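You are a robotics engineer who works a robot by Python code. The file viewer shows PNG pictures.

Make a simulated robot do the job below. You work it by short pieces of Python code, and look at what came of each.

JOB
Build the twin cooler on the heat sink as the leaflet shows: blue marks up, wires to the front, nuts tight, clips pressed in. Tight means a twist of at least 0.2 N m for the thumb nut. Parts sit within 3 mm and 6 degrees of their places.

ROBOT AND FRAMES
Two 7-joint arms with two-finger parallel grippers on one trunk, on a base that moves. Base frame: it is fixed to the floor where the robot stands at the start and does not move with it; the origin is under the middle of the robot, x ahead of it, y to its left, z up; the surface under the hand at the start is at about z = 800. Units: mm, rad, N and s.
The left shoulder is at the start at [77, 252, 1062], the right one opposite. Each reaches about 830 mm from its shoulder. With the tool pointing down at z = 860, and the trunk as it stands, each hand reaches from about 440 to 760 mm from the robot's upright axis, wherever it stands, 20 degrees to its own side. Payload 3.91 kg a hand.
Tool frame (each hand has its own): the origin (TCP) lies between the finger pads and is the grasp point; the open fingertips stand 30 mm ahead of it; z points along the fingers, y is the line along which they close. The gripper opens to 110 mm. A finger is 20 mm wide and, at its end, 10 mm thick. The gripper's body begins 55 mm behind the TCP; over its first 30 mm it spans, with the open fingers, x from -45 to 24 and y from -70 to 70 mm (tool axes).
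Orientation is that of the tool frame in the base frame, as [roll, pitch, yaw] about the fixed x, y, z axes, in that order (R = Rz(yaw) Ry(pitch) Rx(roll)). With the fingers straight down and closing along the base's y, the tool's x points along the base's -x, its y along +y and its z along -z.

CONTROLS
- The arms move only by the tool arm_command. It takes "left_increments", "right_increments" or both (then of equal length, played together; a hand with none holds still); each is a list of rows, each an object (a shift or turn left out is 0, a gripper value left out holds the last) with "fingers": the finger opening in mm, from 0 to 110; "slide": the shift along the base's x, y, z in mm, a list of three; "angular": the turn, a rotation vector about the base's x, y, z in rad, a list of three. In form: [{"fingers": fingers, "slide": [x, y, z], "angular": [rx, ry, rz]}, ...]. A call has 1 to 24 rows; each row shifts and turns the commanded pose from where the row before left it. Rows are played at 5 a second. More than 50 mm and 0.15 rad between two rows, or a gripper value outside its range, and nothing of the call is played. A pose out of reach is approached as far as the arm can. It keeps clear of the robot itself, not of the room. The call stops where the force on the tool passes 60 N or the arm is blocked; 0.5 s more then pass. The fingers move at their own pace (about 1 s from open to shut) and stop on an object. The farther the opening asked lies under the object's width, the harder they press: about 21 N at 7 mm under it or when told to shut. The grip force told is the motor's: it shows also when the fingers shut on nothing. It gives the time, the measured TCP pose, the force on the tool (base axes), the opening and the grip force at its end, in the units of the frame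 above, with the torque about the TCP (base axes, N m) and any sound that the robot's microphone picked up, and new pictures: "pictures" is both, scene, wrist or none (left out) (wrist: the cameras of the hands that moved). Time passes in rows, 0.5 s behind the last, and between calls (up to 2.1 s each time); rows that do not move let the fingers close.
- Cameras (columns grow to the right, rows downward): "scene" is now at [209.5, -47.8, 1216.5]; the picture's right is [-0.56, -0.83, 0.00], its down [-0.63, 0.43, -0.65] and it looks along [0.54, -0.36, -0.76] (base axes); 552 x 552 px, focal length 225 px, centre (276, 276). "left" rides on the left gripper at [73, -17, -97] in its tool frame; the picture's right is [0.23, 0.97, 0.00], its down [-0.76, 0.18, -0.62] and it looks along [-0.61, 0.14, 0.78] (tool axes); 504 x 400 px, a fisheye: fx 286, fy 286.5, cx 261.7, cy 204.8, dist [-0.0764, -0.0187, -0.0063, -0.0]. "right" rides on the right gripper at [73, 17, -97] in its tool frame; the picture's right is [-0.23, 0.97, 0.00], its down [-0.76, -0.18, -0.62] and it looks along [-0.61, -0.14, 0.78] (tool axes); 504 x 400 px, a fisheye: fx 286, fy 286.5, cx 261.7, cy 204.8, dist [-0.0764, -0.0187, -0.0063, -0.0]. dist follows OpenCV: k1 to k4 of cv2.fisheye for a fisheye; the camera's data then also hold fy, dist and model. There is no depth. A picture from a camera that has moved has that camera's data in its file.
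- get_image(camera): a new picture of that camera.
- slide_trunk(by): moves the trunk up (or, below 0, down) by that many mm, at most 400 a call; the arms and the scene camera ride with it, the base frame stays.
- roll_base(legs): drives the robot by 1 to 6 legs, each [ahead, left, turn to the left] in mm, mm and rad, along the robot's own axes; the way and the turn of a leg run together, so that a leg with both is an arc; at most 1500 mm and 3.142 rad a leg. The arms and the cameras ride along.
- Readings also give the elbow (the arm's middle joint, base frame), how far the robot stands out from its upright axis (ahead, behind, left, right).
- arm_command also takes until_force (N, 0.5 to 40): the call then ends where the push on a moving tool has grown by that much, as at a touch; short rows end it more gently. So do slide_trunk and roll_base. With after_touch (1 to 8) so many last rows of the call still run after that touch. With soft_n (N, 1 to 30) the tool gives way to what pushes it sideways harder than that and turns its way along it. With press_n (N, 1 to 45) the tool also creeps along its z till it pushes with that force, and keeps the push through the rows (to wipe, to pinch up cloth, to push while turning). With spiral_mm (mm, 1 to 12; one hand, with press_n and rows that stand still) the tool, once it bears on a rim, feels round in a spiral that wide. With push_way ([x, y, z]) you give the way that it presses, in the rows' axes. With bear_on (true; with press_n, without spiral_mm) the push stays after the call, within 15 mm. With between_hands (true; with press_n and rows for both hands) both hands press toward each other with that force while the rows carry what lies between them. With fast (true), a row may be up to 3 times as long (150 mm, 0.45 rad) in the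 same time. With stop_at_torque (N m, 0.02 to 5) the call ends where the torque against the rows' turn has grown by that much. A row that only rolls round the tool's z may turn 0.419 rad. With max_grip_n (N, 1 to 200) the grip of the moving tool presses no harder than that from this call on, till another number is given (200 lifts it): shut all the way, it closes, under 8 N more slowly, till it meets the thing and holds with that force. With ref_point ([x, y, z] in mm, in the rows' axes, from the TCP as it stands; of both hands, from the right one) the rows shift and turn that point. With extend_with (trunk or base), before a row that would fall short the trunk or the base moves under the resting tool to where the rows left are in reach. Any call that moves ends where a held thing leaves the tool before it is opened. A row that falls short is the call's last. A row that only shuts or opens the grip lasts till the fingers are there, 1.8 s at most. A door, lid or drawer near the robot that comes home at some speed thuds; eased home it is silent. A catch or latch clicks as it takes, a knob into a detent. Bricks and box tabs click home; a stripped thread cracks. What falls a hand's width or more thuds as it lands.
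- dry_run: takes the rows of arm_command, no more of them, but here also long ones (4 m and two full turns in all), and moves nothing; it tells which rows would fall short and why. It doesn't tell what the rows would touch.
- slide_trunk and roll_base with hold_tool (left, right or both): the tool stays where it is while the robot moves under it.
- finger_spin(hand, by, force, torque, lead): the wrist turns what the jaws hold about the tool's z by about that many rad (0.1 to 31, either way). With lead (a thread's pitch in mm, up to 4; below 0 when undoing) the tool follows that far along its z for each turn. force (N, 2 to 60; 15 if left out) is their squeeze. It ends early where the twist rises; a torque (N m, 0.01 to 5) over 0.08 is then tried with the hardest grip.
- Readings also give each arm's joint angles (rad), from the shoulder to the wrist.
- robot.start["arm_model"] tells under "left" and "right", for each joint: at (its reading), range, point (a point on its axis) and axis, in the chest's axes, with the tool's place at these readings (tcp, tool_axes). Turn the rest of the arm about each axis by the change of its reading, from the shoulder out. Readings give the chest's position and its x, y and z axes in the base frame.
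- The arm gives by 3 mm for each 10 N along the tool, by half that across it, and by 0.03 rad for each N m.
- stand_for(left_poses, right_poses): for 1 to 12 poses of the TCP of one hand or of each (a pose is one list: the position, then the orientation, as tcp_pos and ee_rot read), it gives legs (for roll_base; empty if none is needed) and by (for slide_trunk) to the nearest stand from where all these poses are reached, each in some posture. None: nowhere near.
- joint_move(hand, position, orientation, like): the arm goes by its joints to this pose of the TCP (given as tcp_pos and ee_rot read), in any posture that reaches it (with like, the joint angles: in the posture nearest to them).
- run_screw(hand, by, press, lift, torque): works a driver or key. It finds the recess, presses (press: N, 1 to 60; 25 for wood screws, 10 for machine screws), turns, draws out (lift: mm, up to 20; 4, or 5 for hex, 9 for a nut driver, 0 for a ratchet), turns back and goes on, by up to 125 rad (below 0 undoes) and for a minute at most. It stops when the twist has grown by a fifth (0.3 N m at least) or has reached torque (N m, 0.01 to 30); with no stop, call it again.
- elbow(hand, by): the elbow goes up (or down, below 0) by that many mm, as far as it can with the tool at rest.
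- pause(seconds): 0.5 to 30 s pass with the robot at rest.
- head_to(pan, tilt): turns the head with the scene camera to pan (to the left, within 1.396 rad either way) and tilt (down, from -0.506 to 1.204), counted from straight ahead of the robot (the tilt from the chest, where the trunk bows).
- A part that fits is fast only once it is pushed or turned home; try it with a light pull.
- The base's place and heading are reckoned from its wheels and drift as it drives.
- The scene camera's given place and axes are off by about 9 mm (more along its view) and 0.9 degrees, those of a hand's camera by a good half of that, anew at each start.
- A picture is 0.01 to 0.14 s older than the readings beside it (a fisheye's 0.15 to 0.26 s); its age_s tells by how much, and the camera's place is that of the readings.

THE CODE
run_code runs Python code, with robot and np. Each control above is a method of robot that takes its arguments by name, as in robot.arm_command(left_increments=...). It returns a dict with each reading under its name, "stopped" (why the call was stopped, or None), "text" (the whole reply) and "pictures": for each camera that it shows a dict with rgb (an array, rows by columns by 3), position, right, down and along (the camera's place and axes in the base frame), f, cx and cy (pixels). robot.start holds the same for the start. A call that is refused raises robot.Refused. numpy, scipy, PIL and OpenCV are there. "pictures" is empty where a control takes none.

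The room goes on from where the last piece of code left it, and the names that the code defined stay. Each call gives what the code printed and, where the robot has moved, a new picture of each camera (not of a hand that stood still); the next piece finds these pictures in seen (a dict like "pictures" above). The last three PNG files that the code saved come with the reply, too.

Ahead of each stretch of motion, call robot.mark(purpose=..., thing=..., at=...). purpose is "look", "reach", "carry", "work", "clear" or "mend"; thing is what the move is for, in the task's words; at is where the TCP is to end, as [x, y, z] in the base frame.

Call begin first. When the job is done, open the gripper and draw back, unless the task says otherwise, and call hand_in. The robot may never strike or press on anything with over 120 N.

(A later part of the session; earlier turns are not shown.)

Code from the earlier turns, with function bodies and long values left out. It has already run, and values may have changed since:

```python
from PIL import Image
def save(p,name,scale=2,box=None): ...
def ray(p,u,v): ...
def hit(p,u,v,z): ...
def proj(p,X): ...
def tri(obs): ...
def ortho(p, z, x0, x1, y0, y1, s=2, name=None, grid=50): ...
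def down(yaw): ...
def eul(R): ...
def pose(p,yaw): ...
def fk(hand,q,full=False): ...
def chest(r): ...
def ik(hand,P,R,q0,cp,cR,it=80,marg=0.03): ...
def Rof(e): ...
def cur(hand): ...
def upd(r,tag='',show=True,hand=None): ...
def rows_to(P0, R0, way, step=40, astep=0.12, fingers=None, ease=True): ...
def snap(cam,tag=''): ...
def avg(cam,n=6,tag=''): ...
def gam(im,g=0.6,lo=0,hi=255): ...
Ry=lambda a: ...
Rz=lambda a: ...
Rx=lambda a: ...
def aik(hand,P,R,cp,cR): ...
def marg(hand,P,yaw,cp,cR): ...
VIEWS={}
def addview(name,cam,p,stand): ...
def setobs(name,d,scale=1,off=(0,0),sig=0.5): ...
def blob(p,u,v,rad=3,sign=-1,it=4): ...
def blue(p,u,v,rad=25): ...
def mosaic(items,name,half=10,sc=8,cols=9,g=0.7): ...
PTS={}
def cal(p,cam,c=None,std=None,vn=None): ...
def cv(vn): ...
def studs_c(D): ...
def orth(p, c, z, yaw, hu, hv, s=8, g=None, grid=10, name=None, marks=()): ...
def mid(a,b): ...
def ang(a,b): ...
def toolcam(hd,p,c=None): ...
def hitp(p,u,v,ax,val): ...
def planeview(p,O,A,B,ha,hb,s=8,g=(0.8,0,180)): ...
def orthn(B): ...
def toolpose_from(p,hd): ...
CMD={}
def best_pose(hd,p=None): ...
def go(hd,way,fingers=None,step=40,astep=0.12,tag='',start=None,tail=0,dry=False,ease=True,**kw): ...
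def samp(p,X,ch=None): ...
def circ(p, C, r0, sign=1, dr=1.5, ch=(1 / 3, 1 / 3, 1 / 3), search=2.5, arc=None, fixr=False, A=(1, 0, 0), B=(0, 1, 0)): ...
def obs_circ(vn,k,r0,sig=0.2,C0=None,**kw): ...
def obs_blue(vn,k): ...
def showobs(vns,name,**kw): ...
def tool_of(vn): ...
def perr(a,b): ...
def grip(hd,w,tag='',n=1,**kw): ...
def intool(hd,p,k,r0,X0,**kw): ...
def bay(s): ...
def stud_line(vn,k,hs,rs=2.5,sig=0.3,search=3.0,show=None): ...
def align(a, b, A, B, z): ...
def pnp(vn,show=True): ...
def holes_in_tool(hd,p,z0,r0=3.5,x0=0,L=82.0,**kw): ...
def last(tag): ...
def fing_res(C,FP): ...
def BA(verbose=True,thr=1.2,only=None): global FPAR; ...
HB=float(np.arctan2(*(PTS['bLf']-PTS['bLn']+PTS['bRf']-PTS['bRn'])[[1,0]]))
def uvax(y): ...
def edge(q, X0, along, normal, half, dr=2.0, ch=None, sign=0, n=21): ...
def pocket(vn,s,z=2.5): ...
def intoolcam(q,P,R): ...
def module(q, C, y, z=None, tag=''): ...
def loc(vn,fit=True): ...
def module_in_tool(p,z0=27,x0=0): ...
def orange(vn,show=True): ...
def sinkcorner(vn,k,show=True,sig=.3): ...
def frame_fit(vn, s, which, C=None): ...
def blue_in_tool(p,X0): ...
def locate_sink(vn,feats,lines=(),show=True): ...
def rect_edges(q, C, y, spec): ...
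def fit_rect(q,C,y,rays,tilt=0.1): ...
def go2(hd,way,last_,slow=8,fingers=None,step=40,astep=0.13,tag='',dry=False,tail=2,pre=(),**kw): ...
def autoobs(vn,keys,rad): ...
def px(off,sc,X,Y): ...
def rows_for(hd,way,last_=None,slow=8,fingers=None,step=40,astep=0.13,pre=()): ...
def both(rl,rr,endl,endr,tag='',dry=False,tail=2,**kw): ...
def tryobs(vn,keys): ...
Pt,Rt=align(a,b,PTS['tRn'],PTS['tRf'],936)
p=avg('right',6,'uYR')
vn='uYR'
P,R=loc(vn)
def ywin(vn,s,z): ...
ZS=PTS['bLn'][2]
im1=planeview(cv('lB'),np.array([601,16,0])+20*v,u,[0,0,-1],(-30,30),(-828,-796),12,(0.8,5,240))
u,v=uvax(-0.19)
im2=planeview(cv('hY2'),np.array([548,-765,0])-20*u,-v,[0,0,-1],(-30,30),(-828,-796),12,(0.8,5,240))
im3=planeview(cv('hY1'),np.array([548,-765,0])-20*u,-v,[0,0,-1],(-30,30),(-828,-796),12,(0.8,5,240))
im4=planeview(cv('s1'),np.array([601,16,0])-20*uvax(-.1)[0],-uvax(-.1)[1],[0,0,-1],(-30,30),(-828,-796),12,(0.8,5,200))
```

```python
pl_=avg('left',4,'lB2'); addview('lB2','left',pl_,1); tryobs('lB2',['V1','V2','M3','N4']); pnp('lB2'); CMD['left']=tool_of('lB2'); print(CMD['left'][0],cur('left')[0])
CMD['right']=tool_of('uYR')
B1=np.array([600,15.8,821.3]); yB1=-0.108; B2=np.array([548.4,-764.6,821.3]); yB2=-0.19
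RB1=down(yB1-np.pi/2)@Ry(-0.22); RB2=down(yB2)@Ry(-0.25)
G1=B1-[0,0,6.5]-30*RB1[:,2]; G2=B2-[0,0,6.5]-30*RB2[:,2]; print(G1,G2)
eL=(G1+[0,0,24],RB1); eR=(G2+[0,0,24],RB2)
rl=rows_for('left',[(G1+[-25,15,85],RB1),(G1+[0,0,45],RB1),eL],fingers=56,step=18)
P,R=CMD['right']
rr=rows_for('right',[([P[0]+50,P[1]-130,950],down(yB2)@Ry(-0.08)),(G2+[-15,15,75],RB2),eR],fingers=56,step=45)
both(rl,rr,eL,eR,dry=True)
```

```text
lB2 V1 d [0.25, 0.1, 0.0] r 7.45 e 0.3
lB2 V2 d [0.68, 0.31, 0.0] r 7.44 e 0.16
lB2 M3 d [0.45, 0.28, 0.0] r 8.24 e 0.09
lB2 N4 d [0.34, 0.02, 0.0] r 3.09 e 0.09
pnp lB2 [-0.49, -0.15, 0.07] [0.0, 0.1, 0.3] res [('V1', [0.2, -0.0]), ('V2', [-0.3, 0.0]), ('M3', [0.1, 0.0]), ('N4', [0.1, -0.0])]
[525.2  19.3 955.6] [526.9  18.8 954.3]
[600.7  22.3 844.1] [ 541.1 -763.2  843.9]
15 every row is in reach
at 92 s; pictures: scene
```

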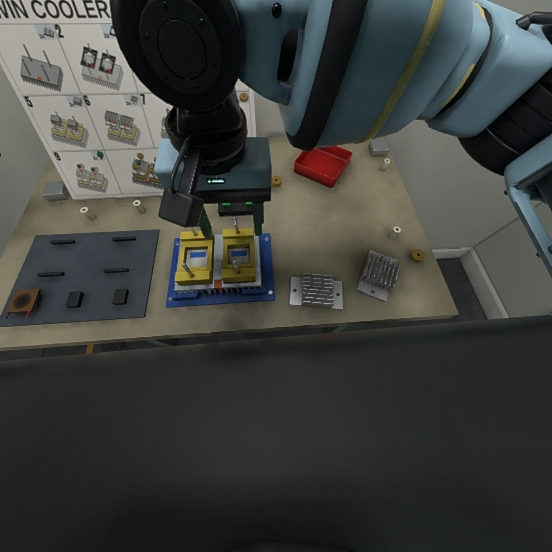

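```python
robot.mark(purpose='reach',thing='metal block',at=[float(x) for x in G1])
both(rl,rr,eL,eR,tag='toBlocks')
pl_=avg('left',5,'hB1'); addview('hB1','left',pl_,1); pr=avg('right',6,'hB2'); addview('hB2','right',pr,1)
save(gam(pl_['f32'],0.8,0,255),'a.png',3,(0,0,504,300)); save(gam(pr['f32'],0.8,0,255),'b.png',3,(0,0,504,300))
tryobs('hB1',['V1','V2','N4']); pnp('hB1'); loc('hB1'); tryobs('hB2',['V4','V3','N2']); pnp('hB2'); loc('hB2')
Image.fromarray(np.hstack([orth(cv('hB1'),B1,821.3,yB1,32,32,11,(0.8,10,240)),orth(cv('hB2'),B2,821.3,yB2,32,32,11,(0.8,10,240))])).save('c.png')
```

```text
toBlocks left t 95.5 pos [600.9, 21.6, 868.0] rot [-3.138, 0.217, 1.465] F [0.1, -0.6, 1.1] T [-0.01, 0.01, -0.01] w 55.8 gf 0.0 q [2.007, 0.841, -1.34, 0.899, 1.637, -1.6, -1.433]
toBlocks right t 95.5 pos [544.2, -760.5, 868.4] rot [-3.14, 0.247, 2.948] F [0.0, -0.3, 0.4] T [-0.01, -0.01, 0.03] w 56.0 gf 0.2 q [2.059, 0.546, -1.44, 0.895, 1.377, -1.37, 0.353]
  | left joints allow a turn about the tool's z of: [1.571, -4.363]
  | right joints allow a turn about the tool's z of: [2.618, -3.316]
left err ([0.19, -0.71, -0.08], [3.4, 3.2, 1.4])
right err ([3.09, 2.7, 0.53], [-0.9, 3.2, -4.0])
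hB1 V1 d [-3.59, -3.38, 0.0] r 6.75 e 0.46
hB1 V2 d [0.29, -0.88, 0.0] r 7.7 e 0.15
hB1 N4 d [0.55, -1.14, 0.0] r 3.17 e 0.06
pnp hB1 [-0.15, 0.48, -0.35] [0.8, 0.1, 1.2] res [('V1', [2.2, -0.2]), ('V2', [-0.7, 0.1]), ('N4', [-0.0, -0.1])]
true [601.16, 22.05, 867.73] true-cmd ([0.46, -0.26, -0.34], [2.1, 3.2, -0.0])
hB2 V4 d [0.27, -0.19, 0.0] r 7.4 e 0.04
hB2 V3 out
hB2 N2 out
pnp hB2 [-0.22, 0.15, -0.1] [0.0, 0.1, -0.0] res [('V4', [0.0, -0.0])]
true [543.31, -762.17, 867.23] true-cmd ([2.19, 1.03, -0.64], [-1.5, 3.6, -2.2])
at 96 s; pictures: scene, right, left, a.png, b.png, c.png
```

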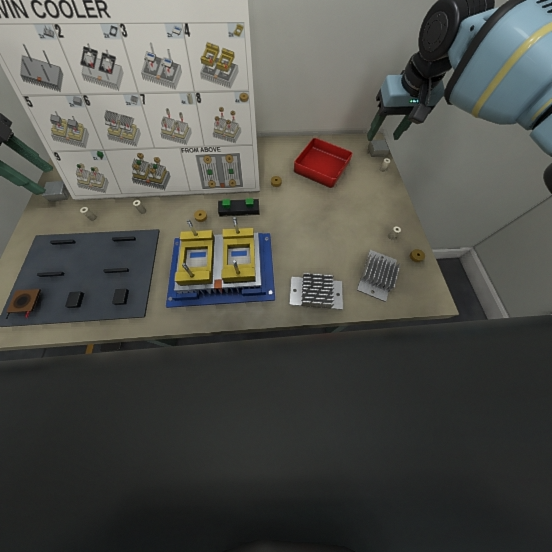

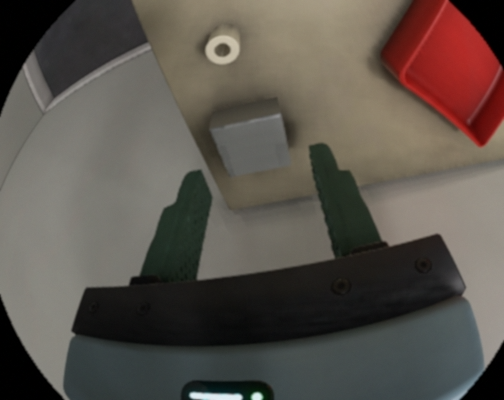

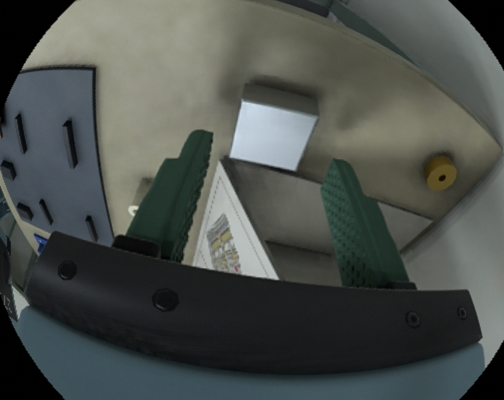

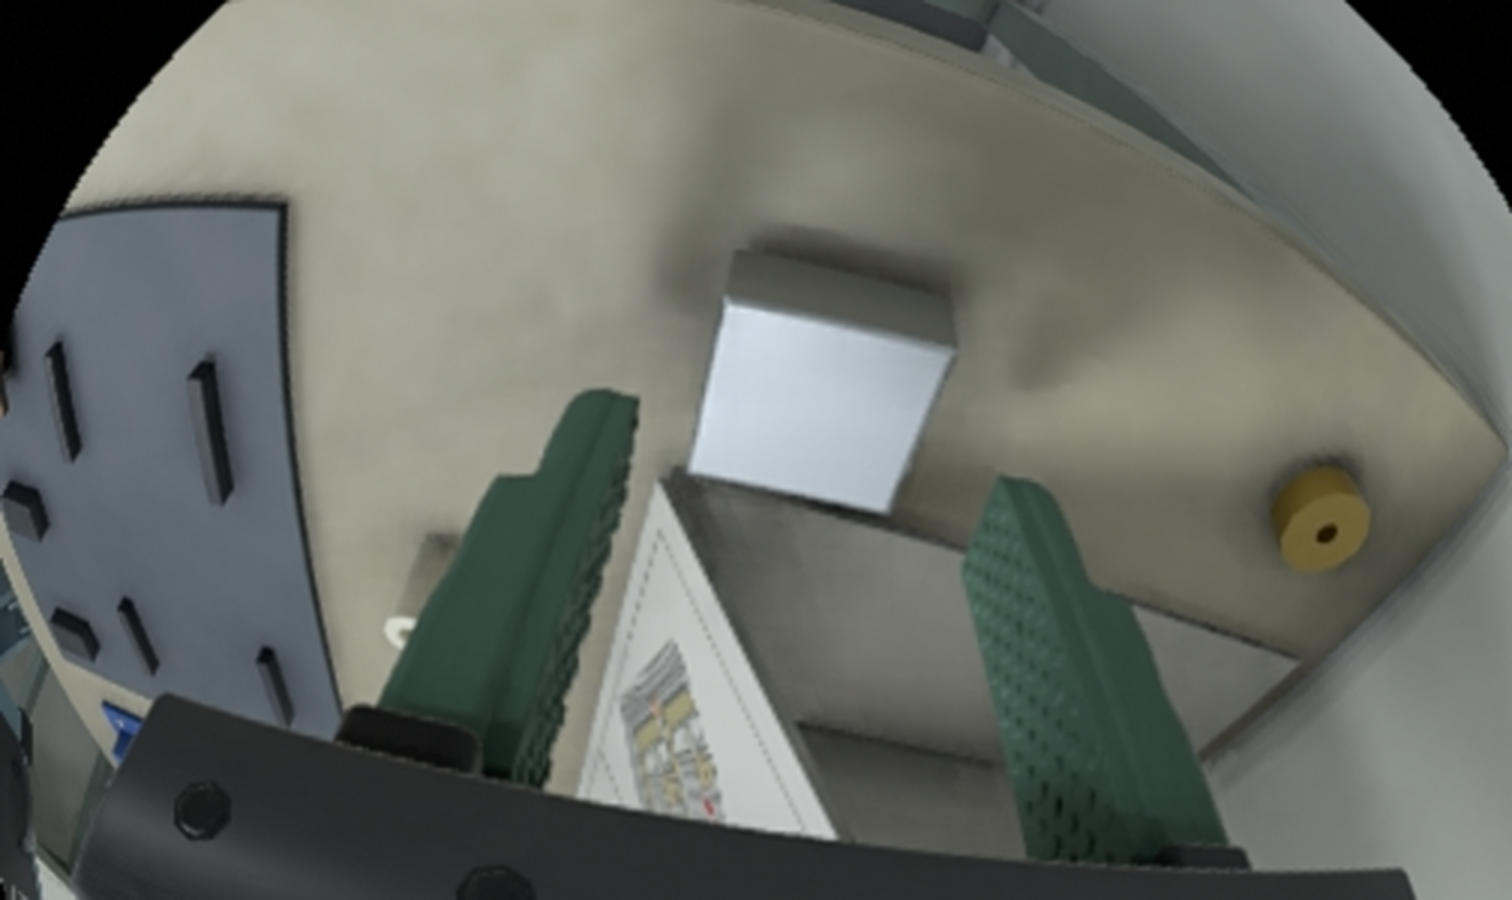

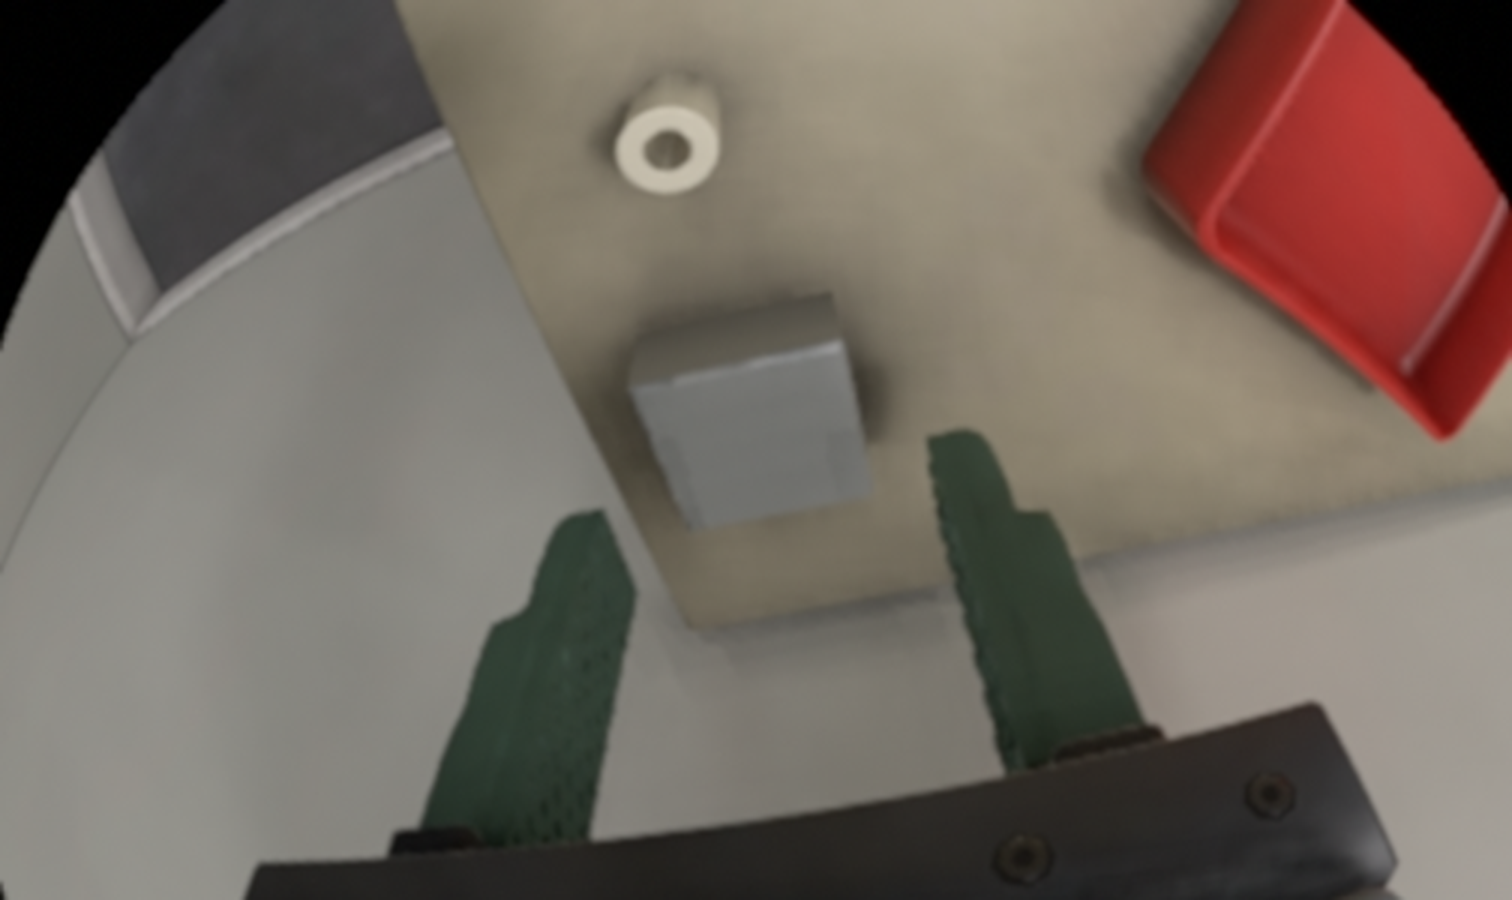

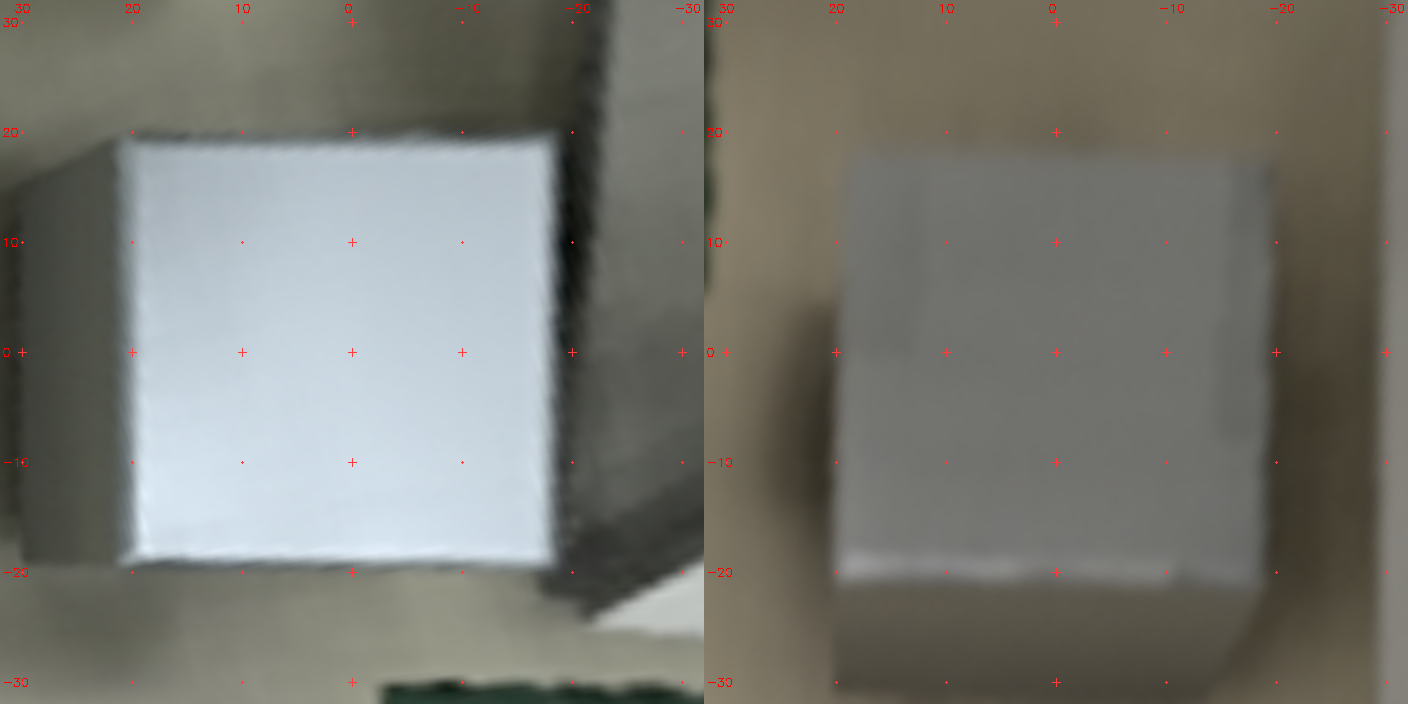

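```python
VIEWS['hB1']['obs'].pop('V1'); VIEWS['hB1']['obs']['V2'][2]=1.5; setobs('hB1',dict(Kfl=(281,206)),3,sig=.7); pnp('hB1')
u,v=uvax(yB1); B1n=B1+0.2*u+0.9*v; u,v=uvax(yB2); B2n=B2-1.2*u+0.3*v
CMD['left']=tool_of('hB1'); CMD['right']=tool_of('hB2'); RB2=down(yB2-0.012)@Ry(-0.25)
G1=B1n-[0,0,7]-30*RB1[:,2]; G2=B2n-[0,0,7]-30*RB2[:,2]
eL=(G1,RB1); eR=(G2,RB2)
both(rows_for('left',[eL],step=12),rows_for('right',[eR],step=12),eL,eR,tail=1,tag='downB')
r=upd(robot.arm_command(left_increments=[{'fingers':28}],right_increments=[{'fingers':28}]),'gripB')
pl_=avg('left',6,'gB1'); addview('gB1','left',pl_,1); pr=avg('right',8,'gB2'); addview('gB2','right',pr,1)
tryobs('gB1',['N4']); pnp('gB1'); loc('gB1'); tryobs('gB2',['V4']); pnp('gB2'); loc('gB2')
save(gam(pl_['f32'],0.8,0,255),'a.png',6,(150,60,400,250)); save(gam(pr['f32'],0.8,30,190),'b.png',6,(130,60,380,250))
Image.fromarray(np.hstack([orth(cv('gB1'),B1n,821.3,yB1,34,34,11,(0.8,10,240)),orth(cv('gB2'),B2n,821.3,yB2,34,34,11,(0.9,50,160))])).save('c.png')
```

```text
pnp hB1 [-0.44, 0.69, 0.05] [0.3, 0.8, 1.0] res [('V2', [0.0, -0.3]), ('N4', [0.1, -0.2]), ('Kfl', [-0.3, 0.6])]
downB left t 96.7 pos [600.5, 24.1, 843.9] rot [3.135, 0.219, 1.461] F [0.7, -0.3, 0.0] T [0.0, 0.01, -0.04] w 55.8 gf 0.0 q [1.96, 0.845, -1.332, 0.904, 1.632, -1.553, -1.447]
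downB right t 96.7 pos [538.0, -764.1, 844.3] rot [-3.138, 0.249, 2.938] F [-0.5, 0.3, -0.6] T [0.01, 0.01, -0.01] w 56.0 gf 0.1 q [2.016, 0.564, -1.44, 0.92, 1.36, -1.335, 0.375]
  | left joints allow a turn about the tool's z of: [1.571, -4.363]
  | right joints allow a turn about the tool's z of: [2.618, -3.316]
left err ([-0.5, 0.92, 0.32], [0.3, -6.5, -0.4])
right err ([-2.01, -1.51, 0.93], [-3.2, 1.7, -2.5])
gripB left t 97.5 pos [600.6, 24.1, 844.3] rot [3.137, 0.218, 1.462] F [0.6, -0.5, 0.2] T [-0.01, -0.04, 0.0] w 39.5 gf 20.7 q [1.96, 0.845, -1.332, 0.904, 1.632, -1.553, -1.447]
gripB right t 97.5 pos [538.2, -763.8, 844.1] rot [-3.138, 0.249, 2.938] F [0.2, 0.4, 0.3] T [0.02, 0.01, -0.01] w 39.4 gf 21.6 q [2.016, 0.564, -1.44, 0.92, 1.36, -1.333, 0.374]
  | left joints allow a turn about the tool's z of: [1.571, -4.363]
  | right joints allow a turn about the tool's z of: [2.618, -3.316]
gB1 N4 d [2.16, -0.78, 0.0] r 3.16 e 0.08
pnp gB1 [-0.78, -0.17, -0.85] [0.1, 0.4, -0.2] res [('N4', [-0.1, -0.0])]
true [601.74, 23.18, 842.79] true-cmd ([0.74, -0.01, -0.79], [-2.1, -5.8, -0.1])
gB2 V4 d [0.18, 0.26, 0.0] r 7.44 e 0.02
pnp gB2 [-0.17, -0.25, -0.0] [-0.1, 0.0, -0.0] res [('V4', [-0.0, -0.0])]
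true [538.76, -763.8, 843.88] true-cmd ([-1.25, -1.21, 0.51], [-1.3, 0.7, -2.0])
at 98 s; pictures: scene, right, left, a.png, b.png, c.png
```

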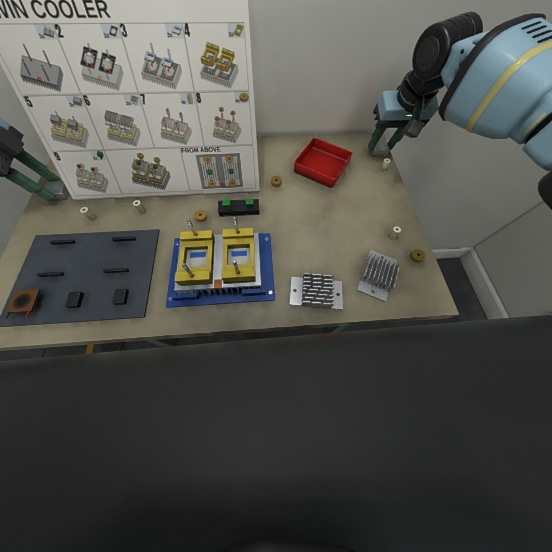

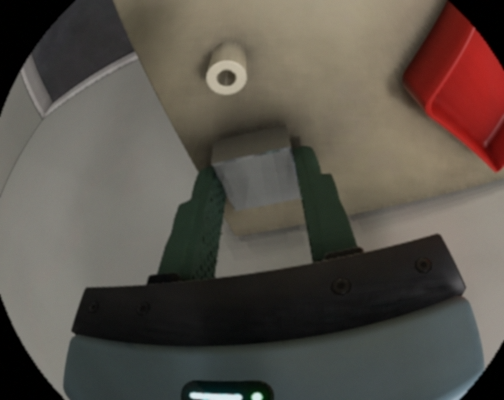

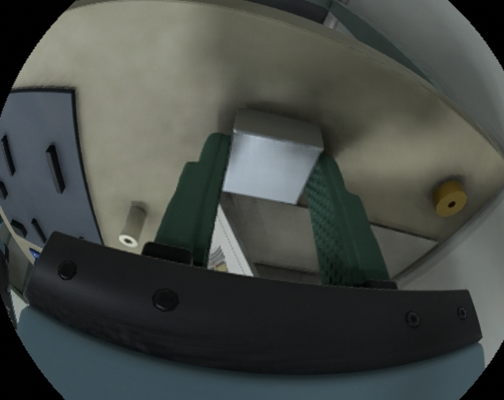

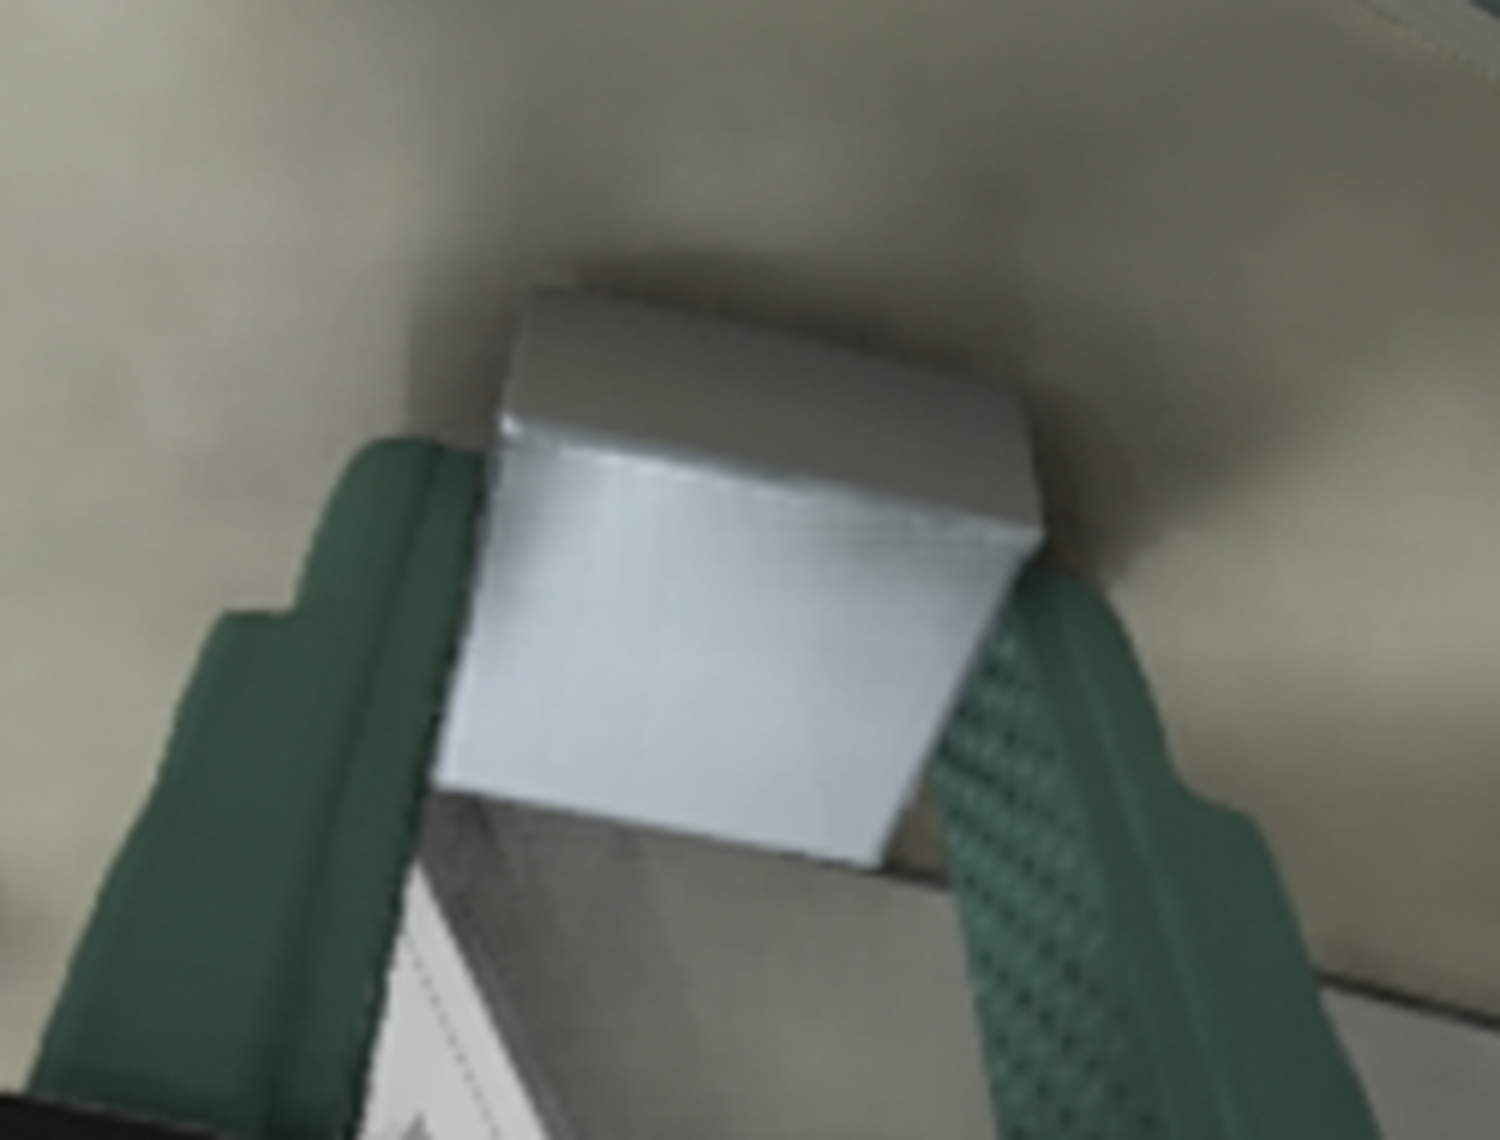

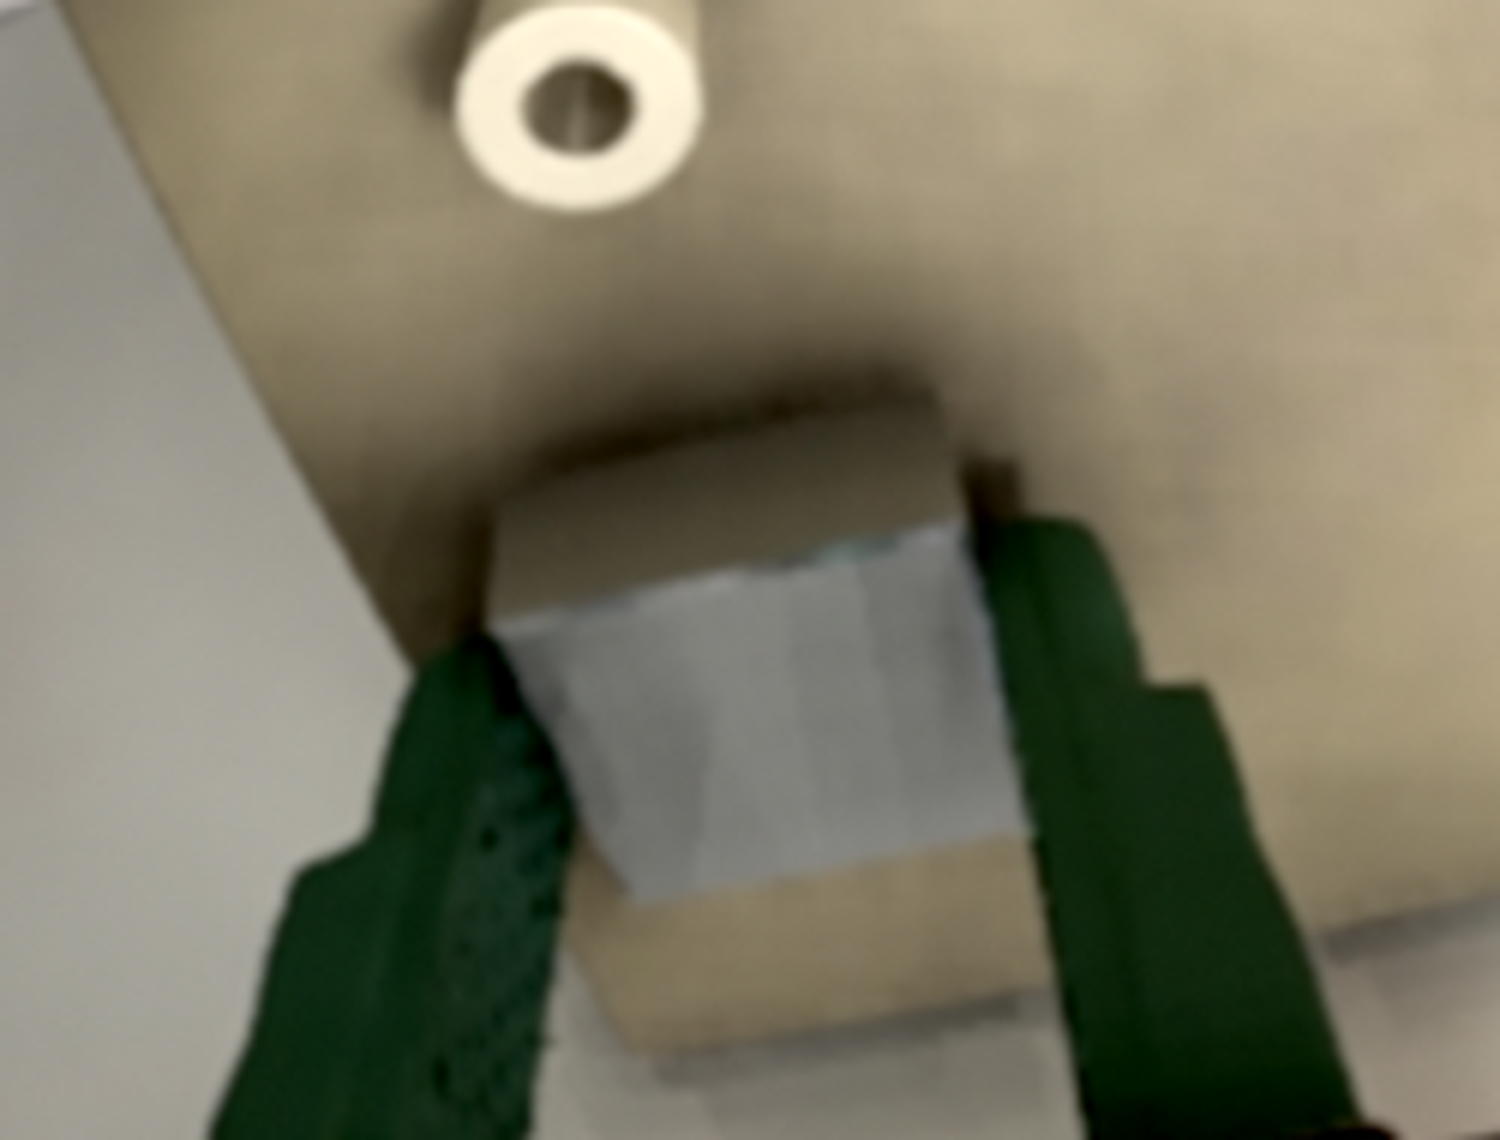

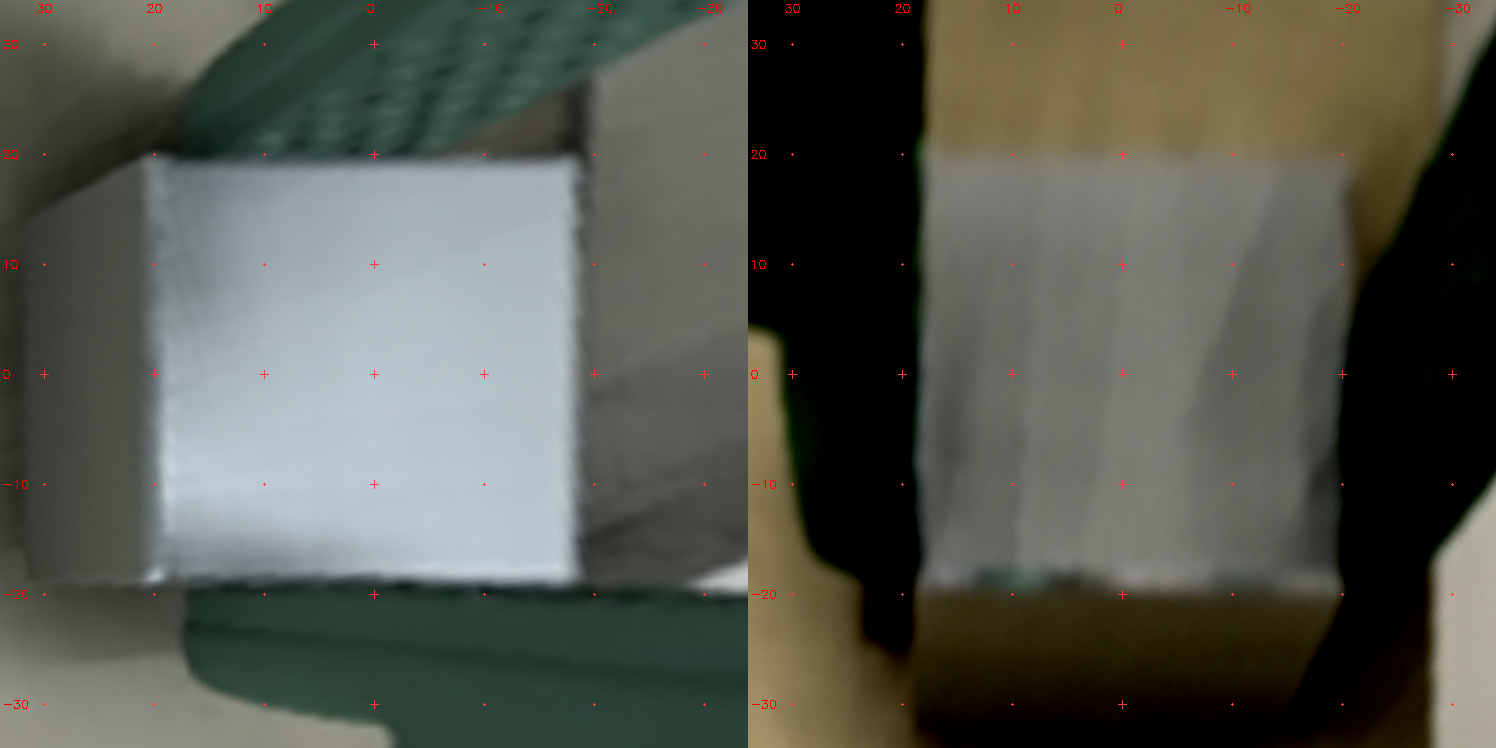

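```python
from PIL import Image
for c in ['scene','left','right']:
    p=robot.get_image(camera=c)['pictures'][c]
    im=Image.fromarray(p['rgb']); im=im.resize((im.width*2,im.height*2),Image.LANCZOS); im.save(f'/tmp/now_{c}.png')
```

```text
at 98 s; pictures: now_scene.png, now_left.png, now_right.png
```

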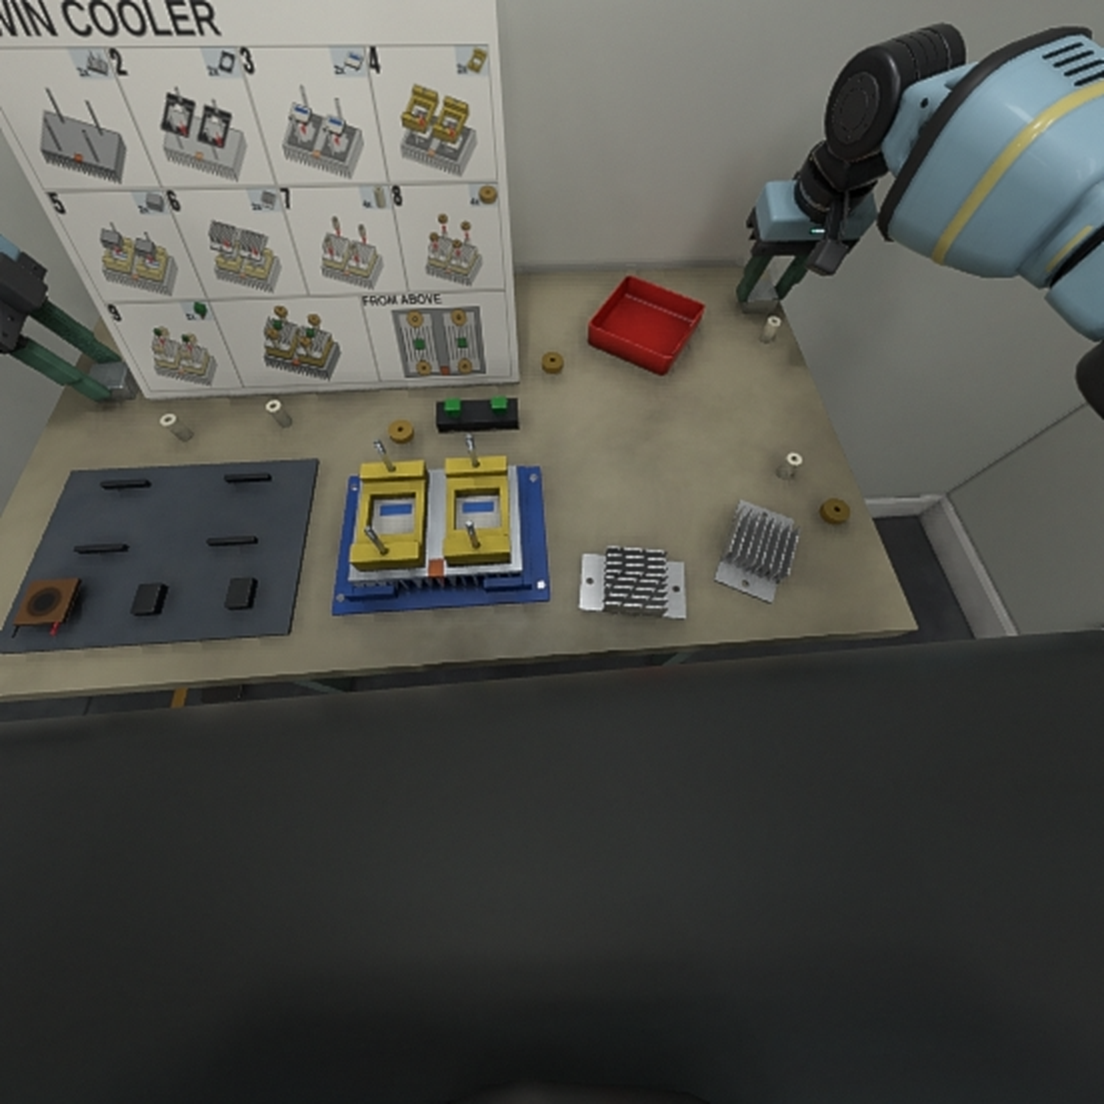

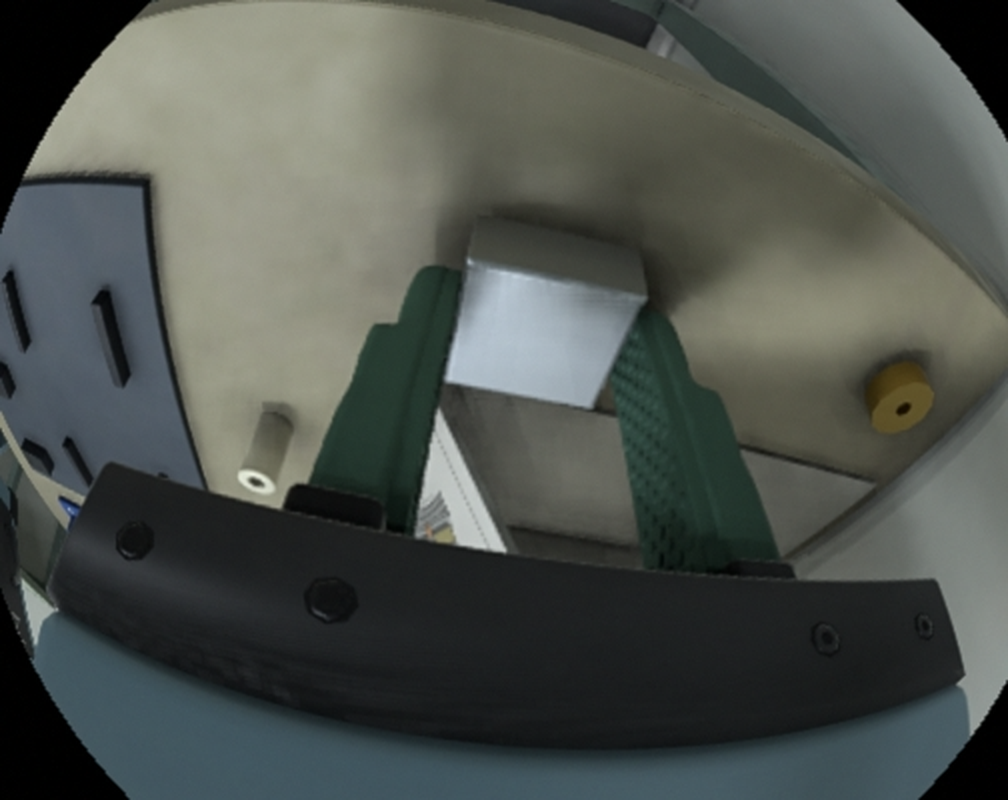

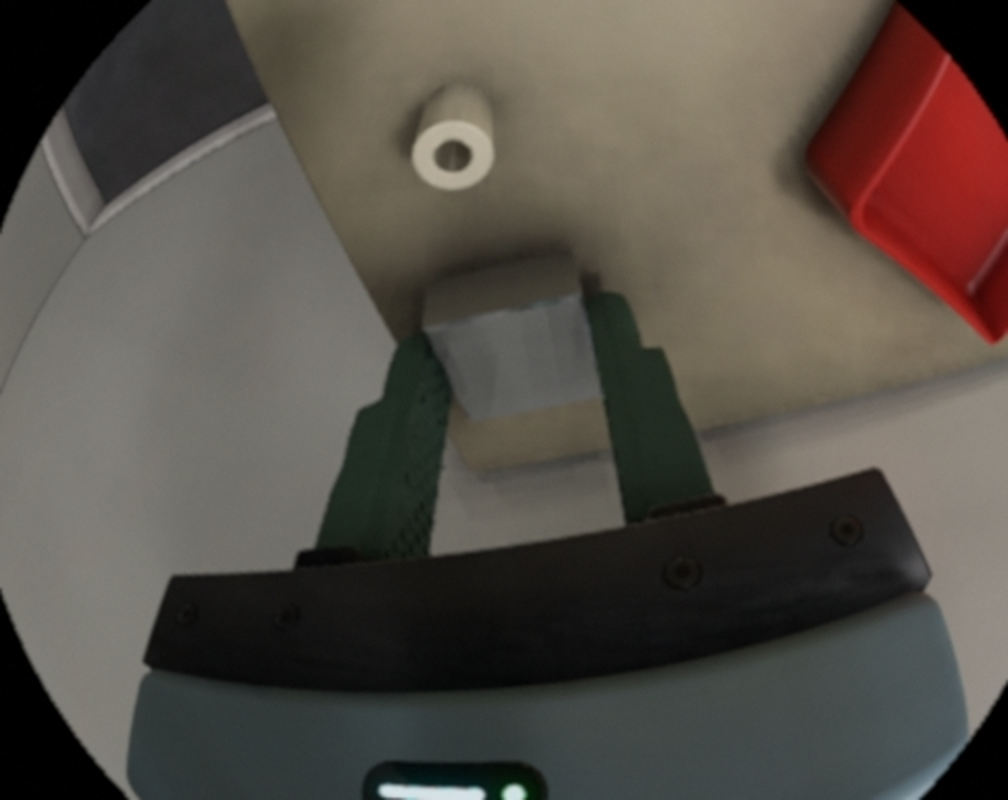

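```python
u,v=uvax(HB)
def blk_in_tool(vn,Bn,yaw,du,dv):
    P,R=tool_of(vn); a,b=uvax(yaw); C=np.array([Bn[0],Bn[1],821.3])+du*a+dv*b
    return R.T@(C-P),P,R
cB1,P1,R1=blk_in_tool('gB1',B1n,-0.108,.5,1.0); cB2,P2,R2=blk_in_tool('gB2',B2n,-0.19,0,-.9)
print(cB1,cB2, R1.T@[0,0,1],R2.T@[0,0,1])
WIN={'L':bay('L')-0.15*u-0.7*v,'R':bay('R')+0.5*u-0.25*v}
RpL=down(HB)@Ry(-0.22); RpR=down(HB)@Ry(-0.25)
def pose_blk(s,c,R,zbot):
    C=WIN[s].copy(); C[2]=zbot+20; return C-R@c
HR=pose_blk('R',cB2,RpR,852.3+6); print(HR)
wl=[(G1+[0,3,40],RB1),(np.array([510,45,935.]),RB1),(np.array([420,-20,965.]),down(HB-0.8)@Ry(-.22)),(np.array([340,-120,965.]),RpL)]
wr=[(G2+[0,0,45],RB2),(np.array([470,-660,935.]),RB2),(HR+[10,-70,55],RpR),(HR+[0,0,25],RpR)]
rl=rows_for('left',wl,step=45,astep=.14); rr=rows_for('right',wr,(HR,RpR),slow=13,step=45)
print(len(rl),len(rr))
both(rl,rr,wl[-1],(HR,RpR),dry=True)
```

```text
[-0.8 -0.4 22.2] [-2.6  0.6 24. ] [-0.2  0.  -1. ] [-0.2 -0.  -1. ]
[ 297.8 -344.7  900.9]
15 16
18 every row is in reach
at 98 s; pictures: scene
```

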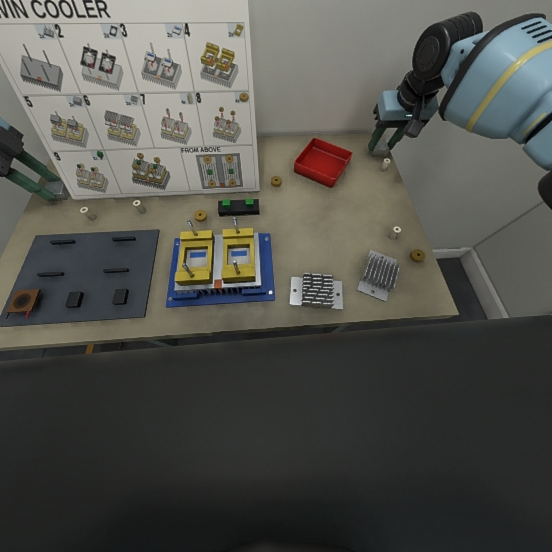

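```python
np.set_printoptions(precision=3,suppress=True)
robot.mark(purpose='carry',thing='metal blocks',at=[float(x) for x in HR])
r=both(rl,rr,wl[-1],(HR,RpR),tag='oBR')
addview('oBR','right',avg('right',6,'oBR'),1); save(VIEWS['oBR']['p'],'/tmp/a.png',2)
print(r['left_fingers'] if 'left_fingers' in r else [k for k in r.keys()])
```

```text
oBR left t 101.2 pos [339.4, -118.9, 964.2] rot [3.136, 0.222, 2.941] F [-0.7, -0.2, -0.3] T [-0.04, 0.05, -0.04] w 39.5 gf 20.9 q [2.197, 1.143, -1.312, 2.381, 1.609, -1.7, 1.22]
oBR right t 101.2 pos [298.0, -342.3, 900.0] rot [-3.141, 0.248, 2.937] F [-0.1, 0.0, -0.3] T [0.02, 0.0, -0.02] w 39.4 gf 21.2 q [2.143, 0.126, -1.518, 1.976, 1.363, -1.688, 1.847]
  | left joints allow a turn about the tool's z of: [4.189, -1.745]
  | right joints allow a turn about the tool's z of: [1.222, -4.887]
left err ([-0.6, 1.1, -0.8], [4.9, -3.1, 2.7])
right err ([0.16, 2.41, -0.87], [-0.2, 2.1, -2.7])
['stopped', 'text', 'time', 'left_tcp_pos', 'left_ee_rot', 'left_force', 'left_mean force', 'left_ft_torque', 'left_gripper_width', 'left_finger_force', 'left_joint angles', 'left_elbow', 'right_tcp_pos', 'right_ee_rot', 'right_force', 'right_mean force', 'right_ft_torque', 'right_gripper_width', 'right_finger_force', 'right_joint angles', 'right_elbow', "left joints allow a turn about the tool's z of", "right joints allow a turn about the tool's z of", 'trunk travel left (down, up)', 'robot x, y, heading', 'stands out', 'chest position', 'chest axes', 'head pan, tilt', 'pictures']
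at 101 s; pictures: scene, right, left, a.png
```

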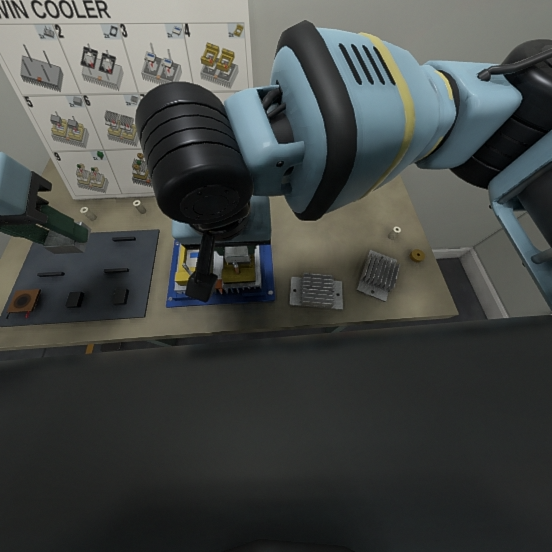

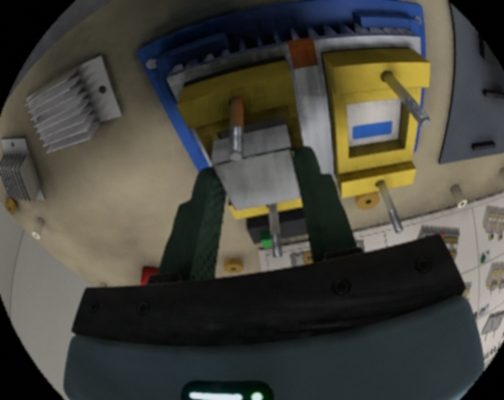

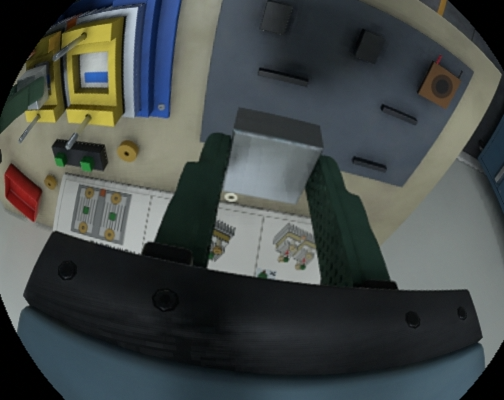

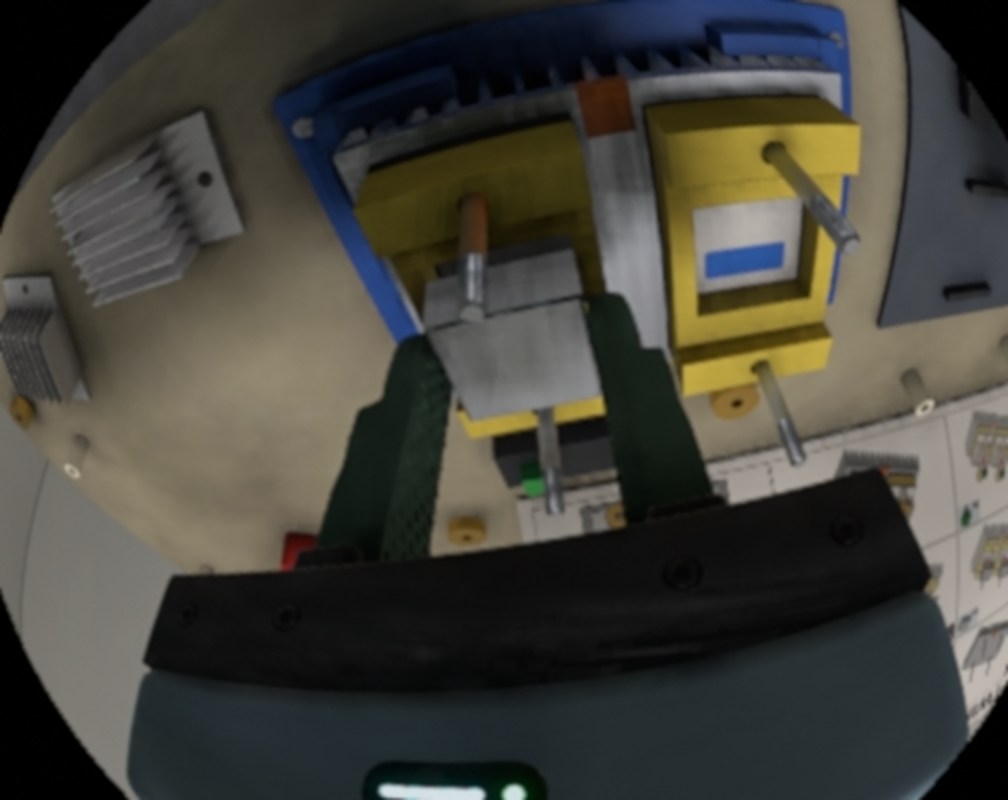

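```python
P,R=locate_sink('oBR',['wRn','H1l','O','cLn','cRn'],[('Rn',[45,55]),('Ln',[35,45,55]),('Lf',[35,45,55]),('Rf',[45,55])])
C=P+R@cB2; print('block top centre',C,'rel win',(C-WIN['R'])@u,(C-WIN['R'])@v)
q=cv('oBR')
a=orth(q,WIN['R'],C[2],HB,34,34,8,g=(0.7,0,200)); b=orth(q,WIN['R'],C[2]-20,HB,34,34,8,g=(0.7,0,200)); c=orth(q,WIN['R'],852.3,HB,34,34,8,g=(0.7,0,200))
Image.fromarray(np.hstack([a,b,c])).save('/tmp/a.png'); showobs(['oBR'],'/tmp/b.png')
```

```text
oBR wRn d [0.95, 0.56, 0.0] r 3.74 e 0.09
oBR H1l d [1.43, 0.71, 0.0] r 3.2 e 0.09
oBR orange [275.45, -294.16, 836.3] [272.98, -307.19, 836.3]
oBR cLn [0.54, -0.7, 0.0]
oBR cRn [0.1, -0.51, 0.0]
oBR Rn [(-0.19, 5.57), (-0.29, 4.15)]
oBR Ln [(0.15, 5.54), (0.68, 6.57), (0.15, 5.27)]
oBR Lf [(0.03, 5.69), (-0.01, 5.59), (0.0, 5.88)]
oBR Rf [(-0.08, 6.4), (-0.14, 5.7)]
pnp oBR [-1.66, 0.23, 0.84] [-1.0, -0.8, 0.7] res [('wRn', [0.1, 0.5]), ('H1l', [-0.1, -0.1]), ('Ol', [0.3, 0.3]), ('Or', [-0.3, 0.2]), ('cLn', [-0.2, -0.3]), ('cRn', [0.5, -0.2])]
true [296.92, -343.43, 900.33] true-cmd ([-0.93, 1.28, -0.54], [-2.5, -0.0, -2.1])
block top centre [ 305.282 -344.617  877.763] rel win -1.1539356989407237 0.9984569000179412
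at 101 s; pictures: a.png, b.png
```

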